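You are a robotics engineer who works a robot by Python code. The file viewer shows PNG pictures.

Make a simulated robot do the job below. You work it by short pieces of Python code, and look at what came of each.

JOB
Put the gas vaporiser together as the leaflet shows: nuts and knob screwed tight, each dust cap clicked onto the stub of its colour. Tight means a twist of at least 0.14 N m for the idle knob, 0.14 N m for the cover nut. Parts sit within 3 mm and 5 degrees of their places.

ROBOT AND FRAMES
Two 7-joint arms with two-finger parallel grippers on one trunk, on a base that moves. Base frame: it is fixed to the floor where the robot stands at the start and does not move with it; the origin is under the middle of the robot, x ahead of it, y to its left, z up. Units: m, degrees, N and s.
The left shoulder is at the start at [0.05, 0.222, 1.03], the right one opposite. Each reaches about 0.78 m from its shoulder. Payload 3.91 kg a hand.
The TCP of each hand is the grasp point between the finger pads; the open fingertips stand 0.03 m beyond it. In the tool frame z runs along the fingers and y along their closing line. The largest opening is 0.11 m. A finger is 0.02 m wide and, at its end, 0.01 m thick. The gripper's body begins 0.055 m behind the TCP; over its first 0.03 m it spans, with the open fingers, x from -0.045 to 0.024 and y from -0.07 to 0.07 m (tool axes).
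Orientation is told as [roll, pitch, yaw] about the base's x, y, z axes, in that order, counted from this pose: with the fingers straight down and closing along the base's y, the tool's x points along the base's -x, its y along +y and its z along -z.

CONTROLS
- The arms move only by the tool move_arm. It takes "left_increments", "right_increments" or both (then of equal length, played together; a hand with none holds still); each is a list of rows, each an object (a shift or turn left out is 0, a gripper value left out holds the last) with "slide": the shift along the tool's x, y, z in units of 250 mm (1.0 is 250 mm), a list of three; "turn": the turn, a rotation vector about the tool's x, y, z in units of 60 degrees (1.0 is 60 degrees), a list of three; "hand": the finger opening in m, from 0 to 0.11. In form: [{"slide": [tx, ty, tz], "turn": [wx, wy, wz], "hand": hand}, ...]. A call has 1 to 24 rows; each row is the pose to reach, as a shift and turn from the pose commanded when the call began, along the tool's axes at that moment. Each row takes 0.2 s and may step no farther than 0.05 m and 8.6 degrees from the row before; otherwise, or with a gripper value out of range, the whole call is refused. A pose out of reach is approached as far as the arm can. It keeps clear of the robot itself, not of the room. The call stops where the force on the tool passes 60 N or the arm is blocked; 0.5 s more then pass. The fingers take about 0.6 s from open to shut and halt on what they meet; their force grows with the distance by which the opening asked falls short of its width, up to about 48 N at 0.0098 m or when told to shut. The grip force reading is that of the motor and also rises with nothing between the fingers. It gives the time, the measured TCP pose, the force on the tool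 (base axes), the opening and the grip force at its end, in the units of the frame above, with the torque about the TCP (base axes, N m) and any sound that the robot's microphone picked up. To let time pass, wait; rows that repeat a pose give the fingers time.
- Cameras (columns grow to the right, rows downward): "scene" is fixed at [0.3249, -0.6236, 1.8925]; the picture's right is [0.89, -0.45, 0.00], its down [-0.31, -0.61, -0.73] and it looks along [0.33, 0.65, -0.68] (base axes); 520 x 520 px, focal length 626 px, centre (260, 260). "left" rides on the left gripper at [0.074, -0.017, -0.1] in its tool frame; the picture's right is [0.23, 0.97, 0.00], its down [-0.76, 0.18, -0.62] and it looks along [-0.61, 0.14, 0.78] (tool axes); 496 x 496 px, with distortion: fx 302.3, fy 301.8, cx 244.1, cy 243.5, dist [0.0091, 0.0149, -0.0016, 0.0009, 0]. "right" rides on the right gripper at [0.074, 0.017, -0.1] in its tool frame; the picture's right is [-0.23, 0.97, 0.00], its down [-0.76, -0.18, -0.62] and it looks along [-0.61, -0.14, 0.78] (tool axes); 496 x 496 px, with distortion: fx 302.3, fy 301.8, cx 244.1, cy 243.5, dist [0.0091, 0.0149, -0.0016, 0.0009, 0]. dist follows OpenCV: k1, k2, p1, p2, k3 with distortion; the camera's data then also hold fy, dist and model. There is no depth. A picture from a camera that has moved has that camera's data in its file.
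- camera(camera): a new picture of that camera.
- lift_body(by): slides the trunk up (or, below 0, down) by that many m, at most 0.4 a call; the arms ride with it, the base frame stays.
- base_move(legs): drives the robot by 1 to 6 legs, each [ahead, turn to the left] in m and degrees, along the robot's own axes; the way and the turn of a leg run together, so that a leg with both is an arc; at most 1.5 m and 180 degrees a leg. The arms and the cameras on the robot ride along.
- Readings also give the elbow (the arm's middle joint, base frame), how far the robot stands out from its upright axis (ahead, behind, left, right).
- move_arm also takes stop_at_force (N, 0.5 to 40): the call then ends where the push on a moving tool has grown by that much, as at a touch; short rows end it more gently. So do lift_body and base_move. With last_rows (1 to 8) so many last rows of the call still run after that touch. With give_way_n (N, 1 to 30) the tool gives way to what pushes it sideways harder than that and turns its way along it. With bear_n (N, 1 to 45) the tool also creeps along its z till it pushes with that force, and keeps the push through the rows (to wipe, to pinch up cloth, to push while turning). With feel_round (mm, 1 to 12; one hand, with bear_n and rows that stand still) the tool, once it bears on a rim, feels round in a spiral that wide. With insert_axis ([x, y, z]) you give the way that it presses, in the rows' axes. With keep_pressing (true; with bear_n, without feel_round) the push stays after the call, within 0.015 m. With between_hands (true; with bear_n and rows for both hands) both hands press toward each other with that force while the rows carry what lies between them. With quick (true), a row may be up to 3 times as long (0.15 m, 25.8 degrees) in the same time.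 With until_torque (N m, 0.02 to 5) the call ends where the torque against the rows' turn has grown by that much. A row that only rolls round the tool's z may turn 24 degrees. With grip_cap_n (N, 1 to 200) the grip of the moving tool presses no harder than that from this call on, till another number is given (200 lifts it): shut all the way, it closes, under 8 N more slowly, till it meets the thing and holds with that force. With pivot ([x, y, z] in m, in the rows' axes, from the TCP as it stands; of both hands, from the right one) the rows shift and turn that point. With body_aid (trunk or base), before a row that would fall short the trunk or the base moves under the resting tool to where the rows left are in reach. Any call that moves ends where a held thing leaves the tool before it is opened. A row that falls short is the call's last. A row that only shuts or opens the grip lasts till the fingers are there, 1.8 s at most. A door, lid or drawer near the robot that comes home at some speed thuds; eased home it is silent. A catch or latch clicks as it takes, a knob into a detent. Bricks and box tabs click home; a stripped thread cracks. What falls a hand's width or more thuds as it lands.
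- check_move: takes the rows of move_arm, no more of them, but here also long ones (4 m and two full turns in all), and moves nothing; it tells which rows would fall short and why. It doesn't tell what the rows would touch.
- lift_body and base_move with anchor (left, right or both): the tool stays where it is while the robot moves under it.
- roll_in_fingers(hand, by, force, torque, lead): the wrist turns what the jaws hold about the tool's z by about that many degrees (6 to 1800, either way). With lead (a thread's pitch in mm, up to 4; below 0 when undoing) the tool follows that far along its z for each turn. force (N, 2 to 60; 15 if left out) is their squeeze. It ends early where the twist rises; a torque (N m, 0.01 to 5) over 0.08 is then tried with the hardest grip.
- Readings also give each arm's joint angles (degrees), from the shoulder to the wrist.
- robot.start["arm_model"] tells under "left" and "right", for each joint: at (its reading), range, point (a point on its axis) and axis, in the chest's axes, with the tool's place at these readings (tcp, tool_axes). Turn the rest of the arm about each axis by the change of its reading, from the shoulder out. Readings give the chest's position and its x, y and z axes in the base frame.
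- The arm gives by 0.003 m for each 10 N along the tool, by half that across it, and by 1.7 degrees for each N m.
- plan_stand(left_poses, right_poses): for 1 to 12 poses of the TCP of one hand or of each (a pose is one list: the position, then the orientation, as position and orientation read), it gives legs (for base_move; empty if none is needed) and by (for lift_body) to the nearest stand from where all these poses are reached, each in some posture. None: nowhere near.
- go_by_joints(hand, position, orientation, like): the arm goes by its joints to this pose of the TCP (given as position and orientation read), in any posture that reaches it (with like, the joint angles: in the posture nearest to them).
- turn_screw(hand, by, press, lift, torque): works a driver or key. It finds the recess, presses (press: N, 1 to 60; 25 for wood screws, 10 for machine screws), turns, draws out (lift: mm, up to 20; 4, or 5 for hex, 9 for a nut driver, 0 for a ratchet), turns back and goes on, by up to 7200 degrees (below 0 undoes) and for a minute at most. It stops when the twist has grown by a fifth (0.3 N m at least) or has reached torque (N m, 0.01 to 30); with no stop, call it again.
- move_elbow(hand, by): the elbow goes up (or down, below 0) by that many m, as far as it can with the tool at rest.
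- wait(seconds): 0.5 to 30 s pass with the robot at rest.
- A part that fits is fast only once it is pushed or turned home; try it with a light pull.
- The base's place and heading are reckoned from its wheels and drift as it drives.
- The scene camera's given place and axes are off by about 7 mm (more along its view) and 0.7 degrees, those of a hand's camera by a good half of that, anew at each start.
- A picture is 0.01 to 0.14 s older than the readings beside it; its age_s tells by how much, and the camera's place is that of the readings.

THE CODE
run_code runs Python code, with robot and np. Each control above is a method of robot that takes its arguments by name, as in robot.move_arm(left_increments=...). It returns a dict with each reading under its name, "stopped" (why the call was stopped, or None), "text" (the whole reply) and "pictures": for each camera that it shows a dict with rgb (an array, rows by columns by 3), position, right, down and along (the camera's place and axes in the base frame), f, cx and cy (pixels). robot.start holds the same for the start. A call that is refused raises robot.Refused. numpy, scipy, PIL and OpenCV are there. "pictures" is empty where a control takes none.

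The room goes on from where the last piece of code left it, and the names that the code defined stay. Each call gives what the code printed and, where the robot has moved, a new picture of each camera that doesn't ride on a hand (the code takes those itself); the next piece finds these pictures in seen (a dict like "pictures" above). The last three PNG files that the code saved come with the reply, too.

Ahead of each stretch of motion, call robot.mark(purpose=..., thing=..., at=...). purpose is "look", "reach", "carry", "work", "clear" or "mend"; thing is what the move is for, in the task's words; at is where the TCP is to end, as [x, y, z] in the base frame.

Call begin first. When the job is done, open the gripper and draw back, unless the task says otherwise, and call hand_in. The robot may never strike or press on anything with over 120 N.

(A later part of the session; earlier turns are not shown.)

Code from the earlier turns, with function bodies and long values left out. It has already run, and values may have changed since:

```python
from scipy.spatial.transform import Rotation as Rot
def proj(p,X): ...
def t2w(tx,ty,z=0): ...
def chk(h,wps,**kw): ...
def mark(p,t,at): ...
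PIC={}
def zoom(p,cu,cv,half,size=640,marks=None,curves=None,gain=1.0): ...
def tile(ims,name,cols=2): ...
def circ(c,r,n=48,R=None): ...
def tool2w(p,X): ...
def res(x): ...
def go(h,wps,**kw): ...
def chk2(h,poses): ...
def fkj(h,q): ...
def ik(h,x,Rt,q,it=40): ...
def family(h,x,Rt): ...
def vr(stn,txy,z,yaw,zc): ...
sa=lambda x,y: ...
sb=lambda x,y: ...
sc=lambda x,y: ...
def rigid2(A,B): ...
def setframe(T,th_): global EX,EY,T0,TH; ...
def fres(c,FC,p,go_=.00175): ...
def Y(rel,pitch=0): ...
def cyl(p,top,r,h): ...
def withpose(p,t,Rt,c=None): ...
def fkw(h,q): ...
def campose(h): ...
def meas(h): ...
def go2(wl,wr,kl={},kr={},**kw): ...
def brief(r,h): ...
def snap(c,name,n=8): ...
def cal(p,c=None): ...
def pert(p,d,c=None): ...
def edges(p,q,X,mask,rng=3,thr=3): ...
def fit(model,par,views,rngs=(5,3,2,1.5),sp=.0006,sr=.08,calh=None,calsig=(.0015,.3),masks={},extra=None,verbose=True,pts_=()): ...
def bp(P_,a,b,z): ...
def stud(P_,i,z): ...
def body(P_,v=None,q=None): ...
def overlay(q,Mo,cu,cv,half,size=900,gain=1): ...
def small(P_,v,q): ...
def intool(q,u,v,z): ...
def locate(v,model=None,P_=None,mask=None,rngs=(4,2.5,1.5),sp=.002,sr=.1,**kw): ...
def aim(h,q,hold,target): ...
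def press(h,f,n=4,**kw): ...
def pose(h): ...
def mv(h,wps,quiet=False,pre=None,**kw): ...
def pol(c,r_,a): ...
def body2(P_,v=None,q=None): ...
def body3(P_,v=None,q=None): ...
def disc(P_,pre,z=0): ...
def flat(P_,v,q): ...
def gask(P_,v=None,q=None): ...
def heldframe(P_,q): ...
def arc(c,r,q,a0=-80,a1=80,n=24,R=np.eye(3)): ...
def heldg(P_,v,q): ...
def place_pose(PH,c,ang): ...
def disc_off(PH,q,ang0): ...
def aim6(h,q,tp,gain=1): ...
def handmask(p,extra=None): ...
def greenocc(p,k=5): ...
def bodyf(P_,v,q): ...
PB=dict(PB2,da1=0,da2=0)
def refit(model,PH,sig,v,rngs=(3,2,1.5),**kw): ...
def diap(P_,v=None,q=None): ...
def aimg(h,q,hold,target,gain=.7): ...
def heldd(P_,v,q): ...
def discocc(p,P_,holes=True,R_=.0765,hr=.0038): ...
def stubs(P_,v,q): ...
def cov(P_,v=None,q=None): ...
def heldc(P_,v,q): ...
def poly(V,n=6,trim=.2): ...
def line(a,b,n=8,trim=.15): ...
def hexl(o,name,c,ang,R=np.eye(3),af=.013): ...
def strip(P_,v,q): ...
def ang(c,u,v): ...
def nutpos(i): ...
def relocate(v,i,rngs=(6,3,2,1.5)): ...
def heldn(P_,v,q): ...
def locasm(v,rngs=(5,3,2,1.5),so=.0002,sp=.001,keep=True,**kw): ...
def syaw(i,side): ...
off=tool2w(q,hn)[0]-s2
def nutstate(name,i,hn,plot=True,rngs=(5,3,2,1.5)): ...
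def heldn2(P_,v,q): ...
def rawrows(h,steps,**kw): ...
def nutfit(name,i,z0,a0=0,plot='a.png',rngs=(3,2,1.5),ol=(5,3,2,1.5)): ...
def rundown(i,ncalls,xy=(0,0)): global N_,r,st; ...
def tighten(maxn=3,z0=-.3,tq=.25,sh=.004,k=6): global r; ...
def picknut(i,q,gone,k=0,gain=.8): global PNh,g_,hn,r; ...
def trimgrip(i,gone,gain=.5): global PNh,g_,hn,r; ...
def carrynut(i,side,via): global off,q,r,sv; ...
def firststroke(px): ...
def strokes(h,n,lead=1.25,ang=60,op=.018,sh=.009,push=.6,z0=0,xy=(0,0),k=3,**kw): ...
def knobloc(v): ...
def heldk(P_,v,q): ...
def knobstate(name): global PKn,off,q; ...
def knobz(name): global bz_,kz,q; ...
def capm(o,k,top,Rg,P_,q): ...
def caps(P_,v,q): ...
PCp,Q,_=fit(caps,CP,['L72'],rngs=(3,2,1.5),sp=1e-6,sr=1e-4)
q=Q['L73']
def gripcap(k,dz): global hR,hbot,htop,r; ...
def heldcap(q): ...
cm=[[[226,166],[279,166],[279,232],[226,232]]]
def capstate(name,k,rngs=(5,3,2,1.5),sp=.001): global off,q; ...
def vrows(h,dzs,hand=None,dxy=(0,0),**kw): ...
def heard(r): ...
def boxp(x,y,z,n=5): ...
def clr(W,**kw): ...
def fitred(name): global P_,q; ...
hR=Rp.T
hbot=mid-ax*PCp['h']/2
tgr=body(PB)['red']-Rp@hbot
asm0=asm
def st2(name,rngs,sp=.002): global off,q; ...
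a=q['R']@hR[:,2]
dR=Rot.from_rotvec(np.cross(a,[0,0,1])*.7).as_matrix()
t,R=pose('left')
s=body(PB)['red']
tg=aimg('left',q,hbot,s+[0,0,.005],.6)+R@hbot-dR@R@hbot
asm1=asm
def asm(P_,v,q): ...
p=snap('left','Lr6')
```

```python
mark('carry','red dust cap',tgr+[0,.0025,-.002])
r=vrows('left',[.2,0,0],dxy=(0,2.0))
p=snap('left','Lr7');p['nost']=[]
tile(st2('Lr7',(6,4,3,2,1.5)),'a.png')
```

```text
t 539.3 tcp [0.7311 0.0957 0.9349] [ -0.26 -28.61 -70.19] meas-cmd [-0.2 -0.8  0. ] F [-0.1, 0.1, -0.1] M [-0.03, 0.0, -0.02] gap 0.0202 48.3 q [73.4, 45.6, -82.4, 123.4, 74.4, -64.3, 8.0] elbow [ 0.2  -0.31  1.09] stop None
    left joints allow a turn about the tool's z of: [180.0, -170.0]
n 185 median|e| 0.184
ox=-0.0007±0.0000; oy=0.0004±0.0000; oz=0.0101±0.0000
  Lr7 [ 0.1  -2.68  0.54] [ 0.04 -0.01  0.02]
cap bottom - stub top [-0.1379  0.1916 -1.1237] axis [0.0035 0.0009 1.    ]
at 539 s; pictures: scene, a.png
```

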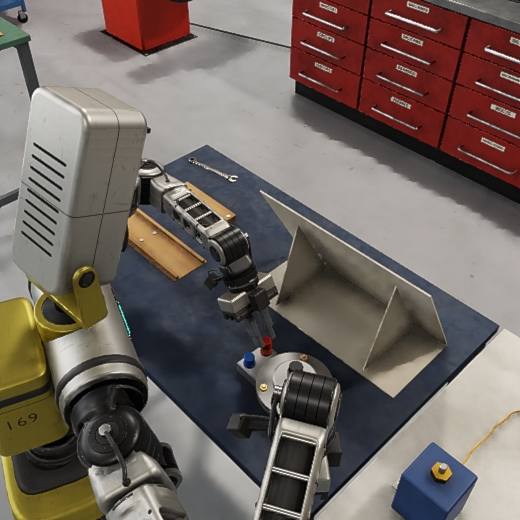

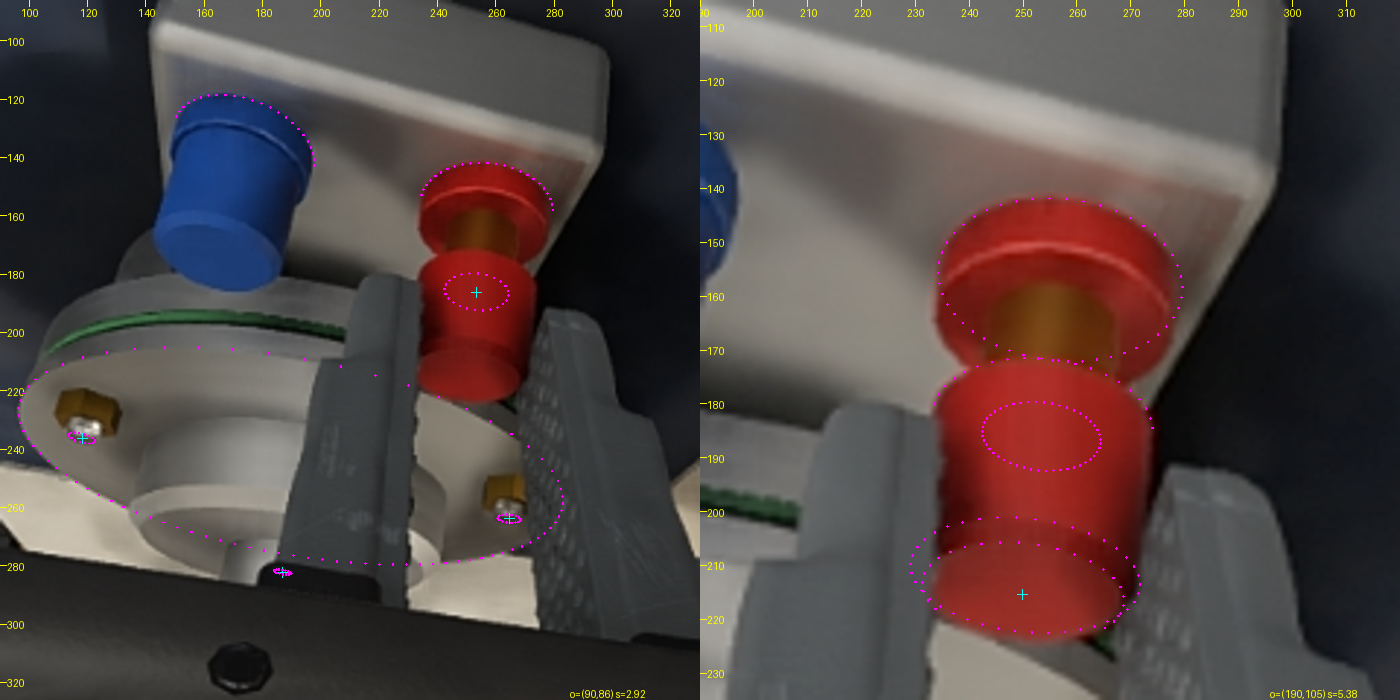

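```python
mark('work','red dust cap',meas('left')[0]-[0,0,.0117])
r=vrows('left',[-3,-6,-9,-11.5,-13.5,-15,-16.5,-18,-19.5,-21,-22.5],stop_at_force=22)
print(heard(r))
p=snap('left','Lr8');p['nost']=[]
tile(st2('Lr8',(6,4,3,2,1.5)),'a.png')
```

```text
t 541.7 tcp [0.7306 0.0944 0.9223] [  0.13 -29.62 -70.5 ] meas-cmd [-0.7 -2.1  9.8] F [-1.8, 0.8, 19.7] M [-0.21, 0.01, -0.01] gap 0.0202 47.6 q [71.3, 46.0, -83.2, 123.1, 71.8, -62.0, 7.4] elbow [ 0.2  -0.31  1.09] stop None
    left joints allow a turn about the tool's z of: [180.0, -170.0]
    heard: snap
['heard: snap']
n 181 median|e| 0.249
ox=-0.0007±0.0000; oy=0.0004±0.0000; oz=0.0101±0.0000
  Lr8 [ 0.55 -2.08  0.28] [ 0.05 -0.03  0.02]
cap bottom - stub top [  0.2243  -1.0395 -13.8327] axis [-0.0084  0.0154  0.9998]
at 542 s; pictures: scene, a.png
```

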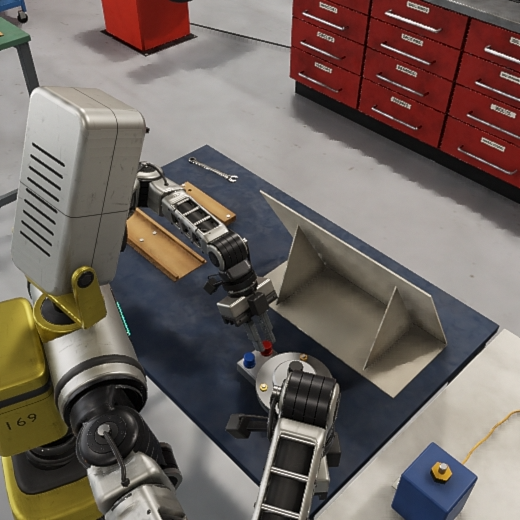

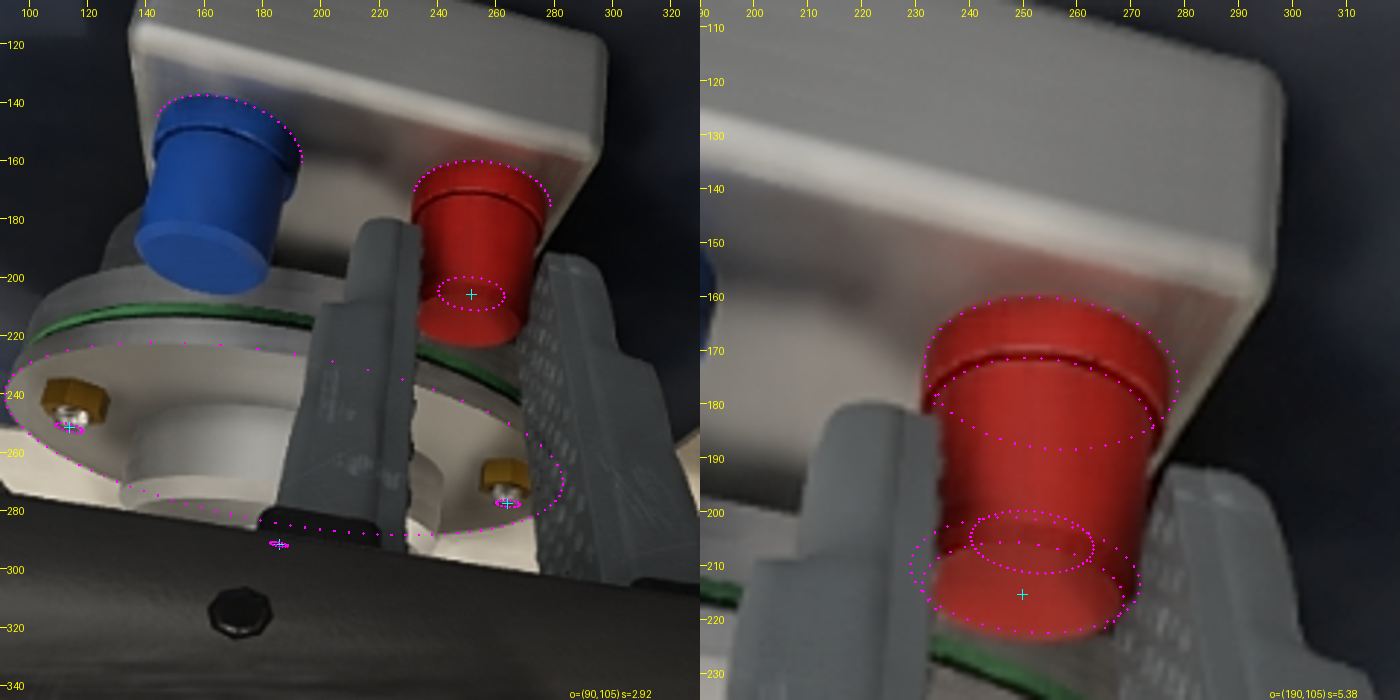

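```python
mark('work','red dust cap',meas('left')[0]+[0,0,.001])
r=vrows('left',[4,7.5,9.5,9.5,9.5]);print(heard(r),r['left_mean force'])
Fz=r['left_mean force'][2]
if not heard(r) and Fz>-1.5:
    r=vrows('left',list(np.arange(1,15)*.4),stop_at_force=float(max(Fz,0)+2.2));print(heard(r))
p=snap('left','Lr9');p['nost']=[]
tile(st2('Lr9',(6,4,3,2,1.5)),'a.png')
```

```text
t 542.9 tcp [0.7308 0.0943 0.9221] [ -0.06 -28.83 -70.44] meas-cmd [-0.5 -2.2  0.2] F [-0.3, -1.2, 0.5] M [-0.12, -0.11, -0.05] gap 0.0202 48.0 q [71.6, 45.5, -83.1, 123.0, 72.2, -63.0, 7.7] elbow [ 0.19 -0.3   1.09] stop None
    left_mean force: [-1.03, -0.96, 2.18]
    left joints allow a turn about the tool's z of: [180.0, -170.0]
[] [-1.03, -0.96, 2.18]
t 544.8 tcp [0.731  0.0943 0.9224] [  0.2  -28.62 -70.52]  F [-1.5, 0.3, -1.0] M [0.06, -0.27, 0.01] gap 0.0202 48.2 q [71.7, 45.4, -83.2, 123.1, 71.8, -63.3, 7.9] elbow [ 0.2  -0.31  1.09] stop stopped in row 7 (left hand): the force on the tool changed by as much as was asked; the commanded pose now lies on the row's line, as far along as the tool got
    left joints allow a turn about the tool's z of: [180.0, -170.0]
    stopped in row 7 (left hand): the force on the tool changed by as much as was asked; the commanded pose now lies on the row's line, as far along as the tool got
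[]
n 164 median|e| 0.228
ox=-0.0007±0.0000; oy=0.0004±0.0000; oz=0.0101±0.0000
  Lr9 [ 0.35 -2.04  0.6 ] [ 0.04 -0.04 -0.  ]
cap bottom - stub top [  0.2439  -0.5483 -13.6497] axis [-0.0038 -0.0013  1.    ]
at 545 s; pictures: scene, a.png
```

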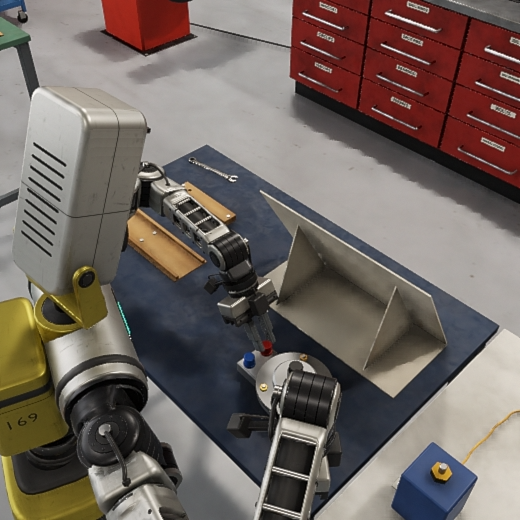

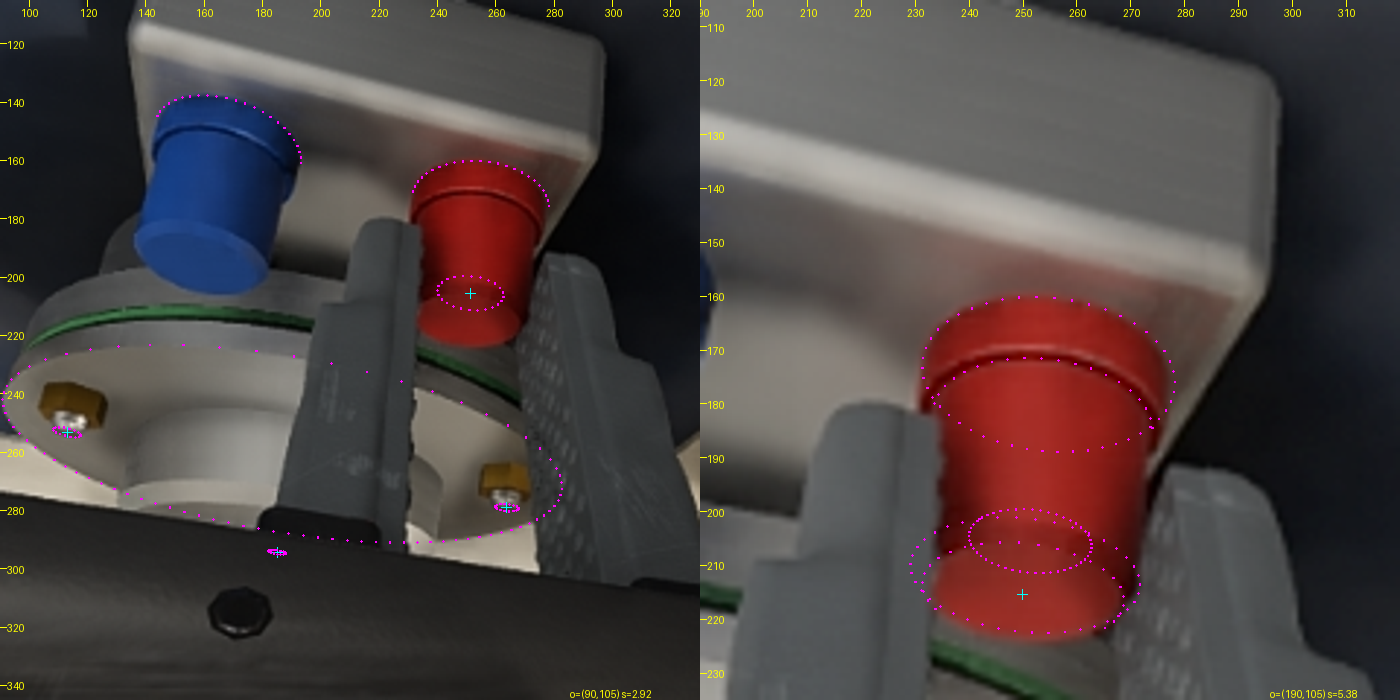

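```python
t,R=pose('left')
W=[(t+[0,0,.035],None,.032),(t2w(.15,-.64,1.06),Y(-90,-15),.06)]
clr(W);c=chk('left',W)
assert 'every row' in c['text']
mark('clear','red dust cap',W[-1][0])
r=go('left',W,pre=[((0,0,0),.032),((0,0,.001),.032)],step=.03,blend=.015);print(heard(r))
p=snap('left','Lend');pr=snap('right','Rend');ps=snap('scene','Send')
c=proj(p,bp(PB,0,.04,.0))[0]
tile([zoom(p,int(c[0]),int(c[1]),105,700,gain=1.2),zoom(pr,248,248,248,700),zoom(ps,285,375,70,700),zoom(p,248,248,248,700)],'a.png')
```

```text
[100  94 102 111 116]
rows 5
every row is in reach
t 547.3 tcp [0.6906 0.1285 1.061 ] [ -0.1  -15.07 -70.11] meas-cmd [3.2 0.5 1. ] F [1.2, -0.3, -0.3] M [0.0, -0.02, 0.02] gap 0.0605 0.0 q [91.8, 43.7, -71.9, 126.7, 99.0, -90.0, 15.1] elbow [ 0.21 -0.32  1.17] stop None
    left joints allow a turn about the tool's z of: [180.0, -160.0]
[]
at 547 s; pictures: scene, a.png
```

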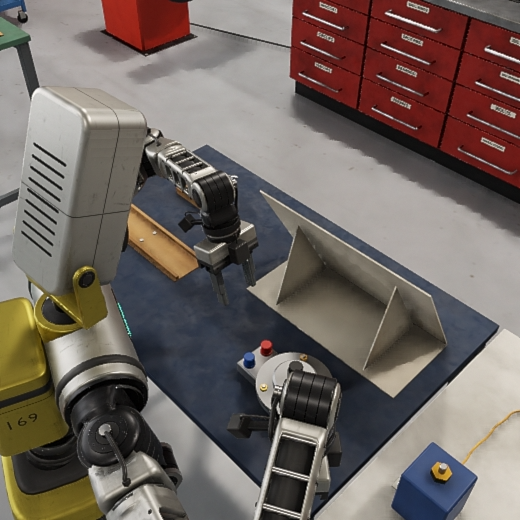

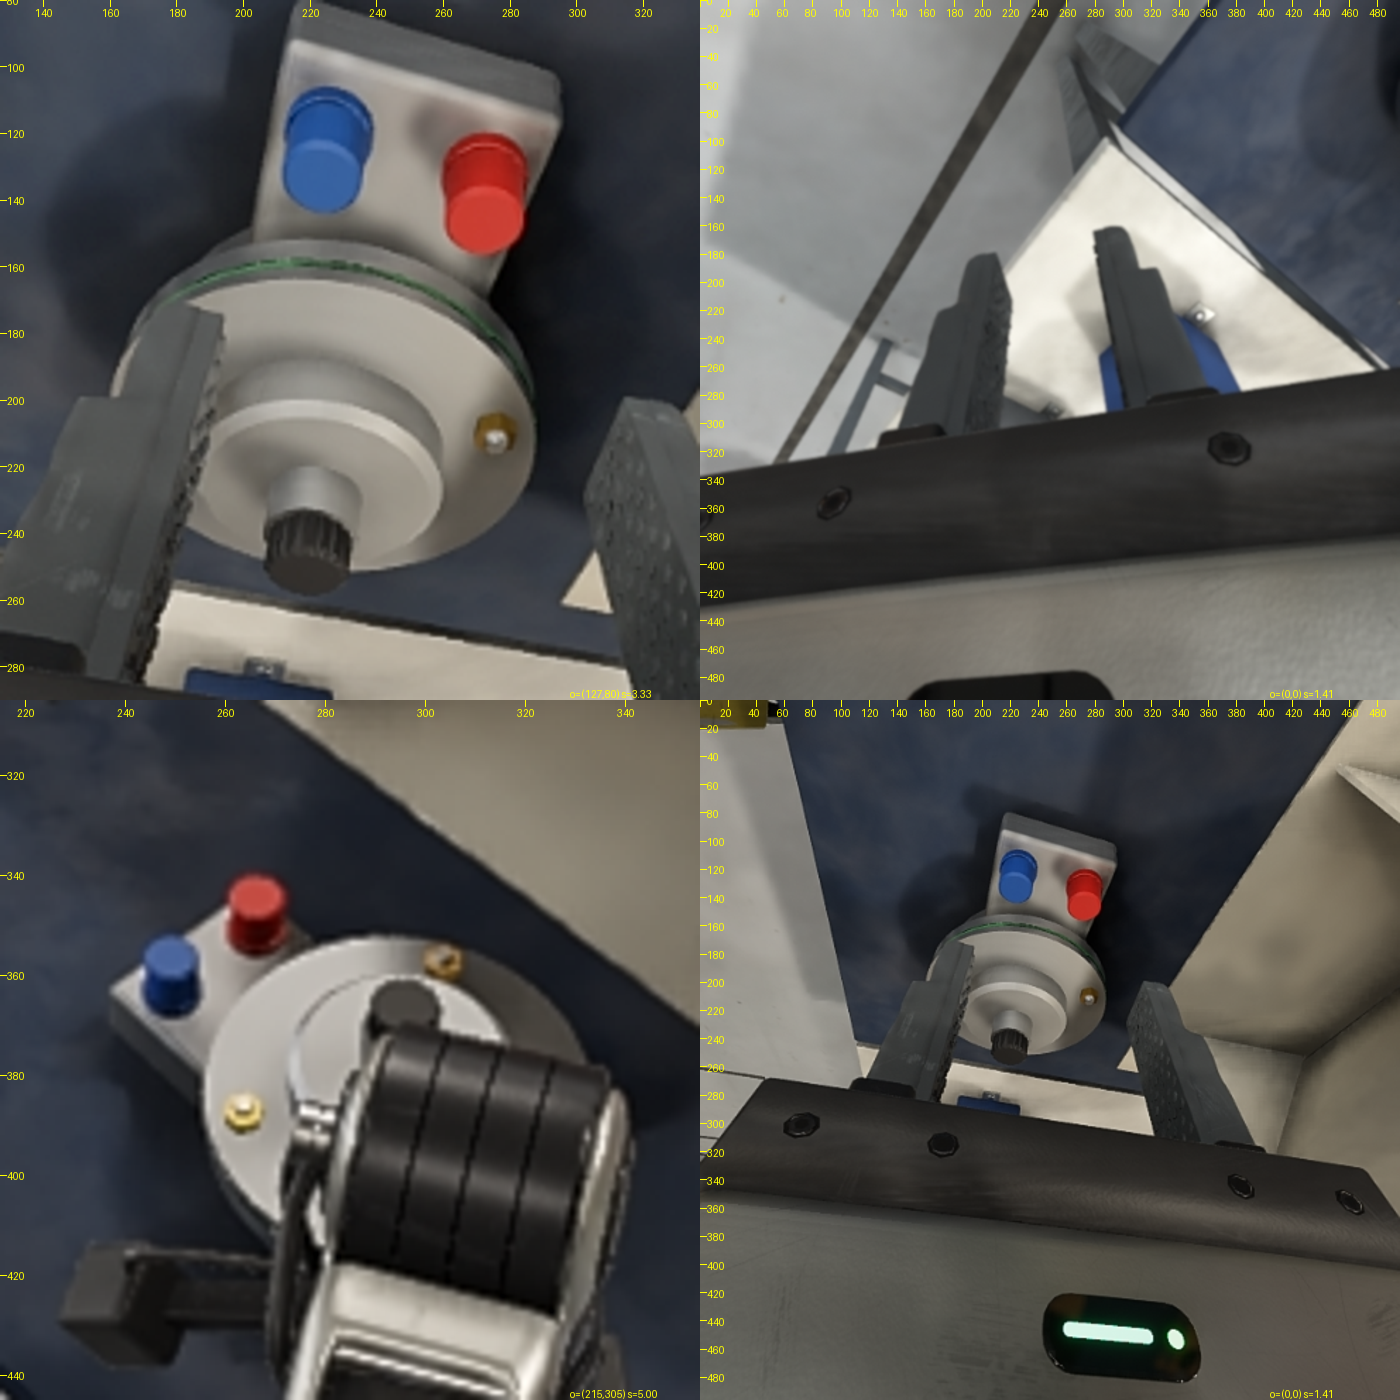

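```python
PIC['Lend']['nost']=[]
q=locasm('Lend',rngs=(5,3,2,1.5),so=.00002,sp=.002,mask=[[[120,165],[200,165],[190,290],[120,290]]])
o={}
for k in('blue','red'): capm(o,k,body(PB)[k]+[0,0,-.0132+PCp['h']],np.eye(3),PCp,q)
overlay(q,o,248,132,45,900,1.1).save('a.png')
```

```text
n 203 median|e| 0.103
ox=-0.0007±0.0000; oy=0.0004±0.0000; oz=0.0101±0.0000
  Lend [ 0.1  -0.79 -0.39] [-0.01  0.01  0.03]
at 547 s; pictures: a.png
```

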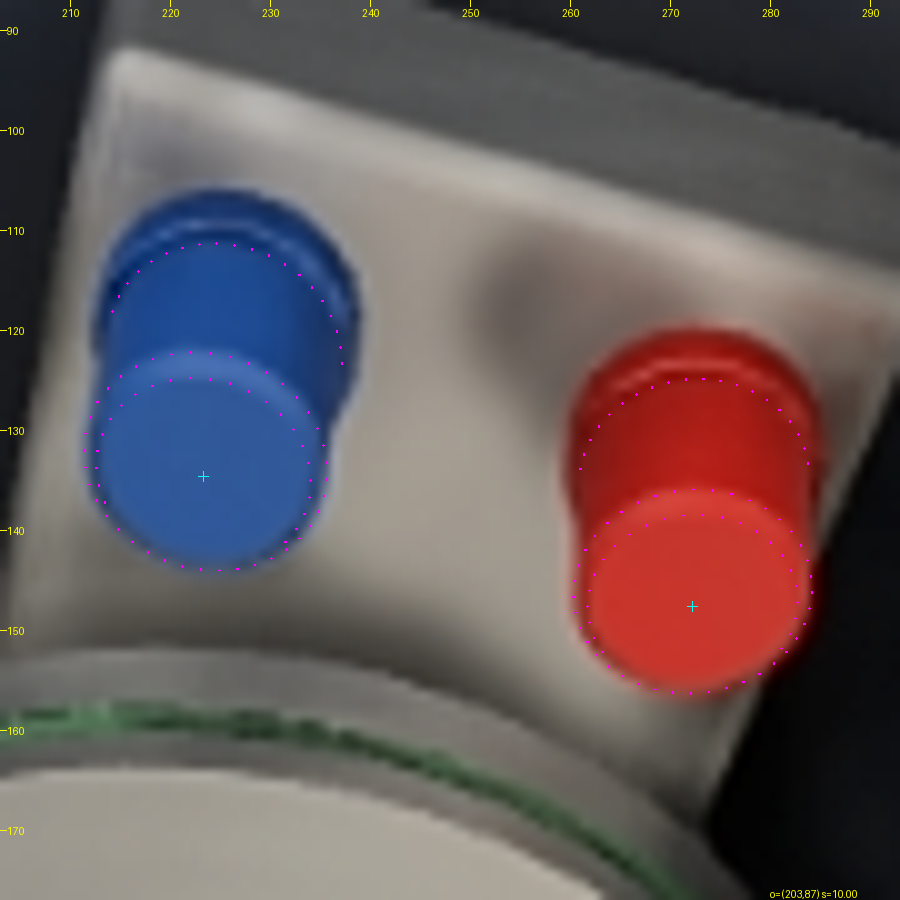

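Request:
hand_in()

```text
Handed in.
```

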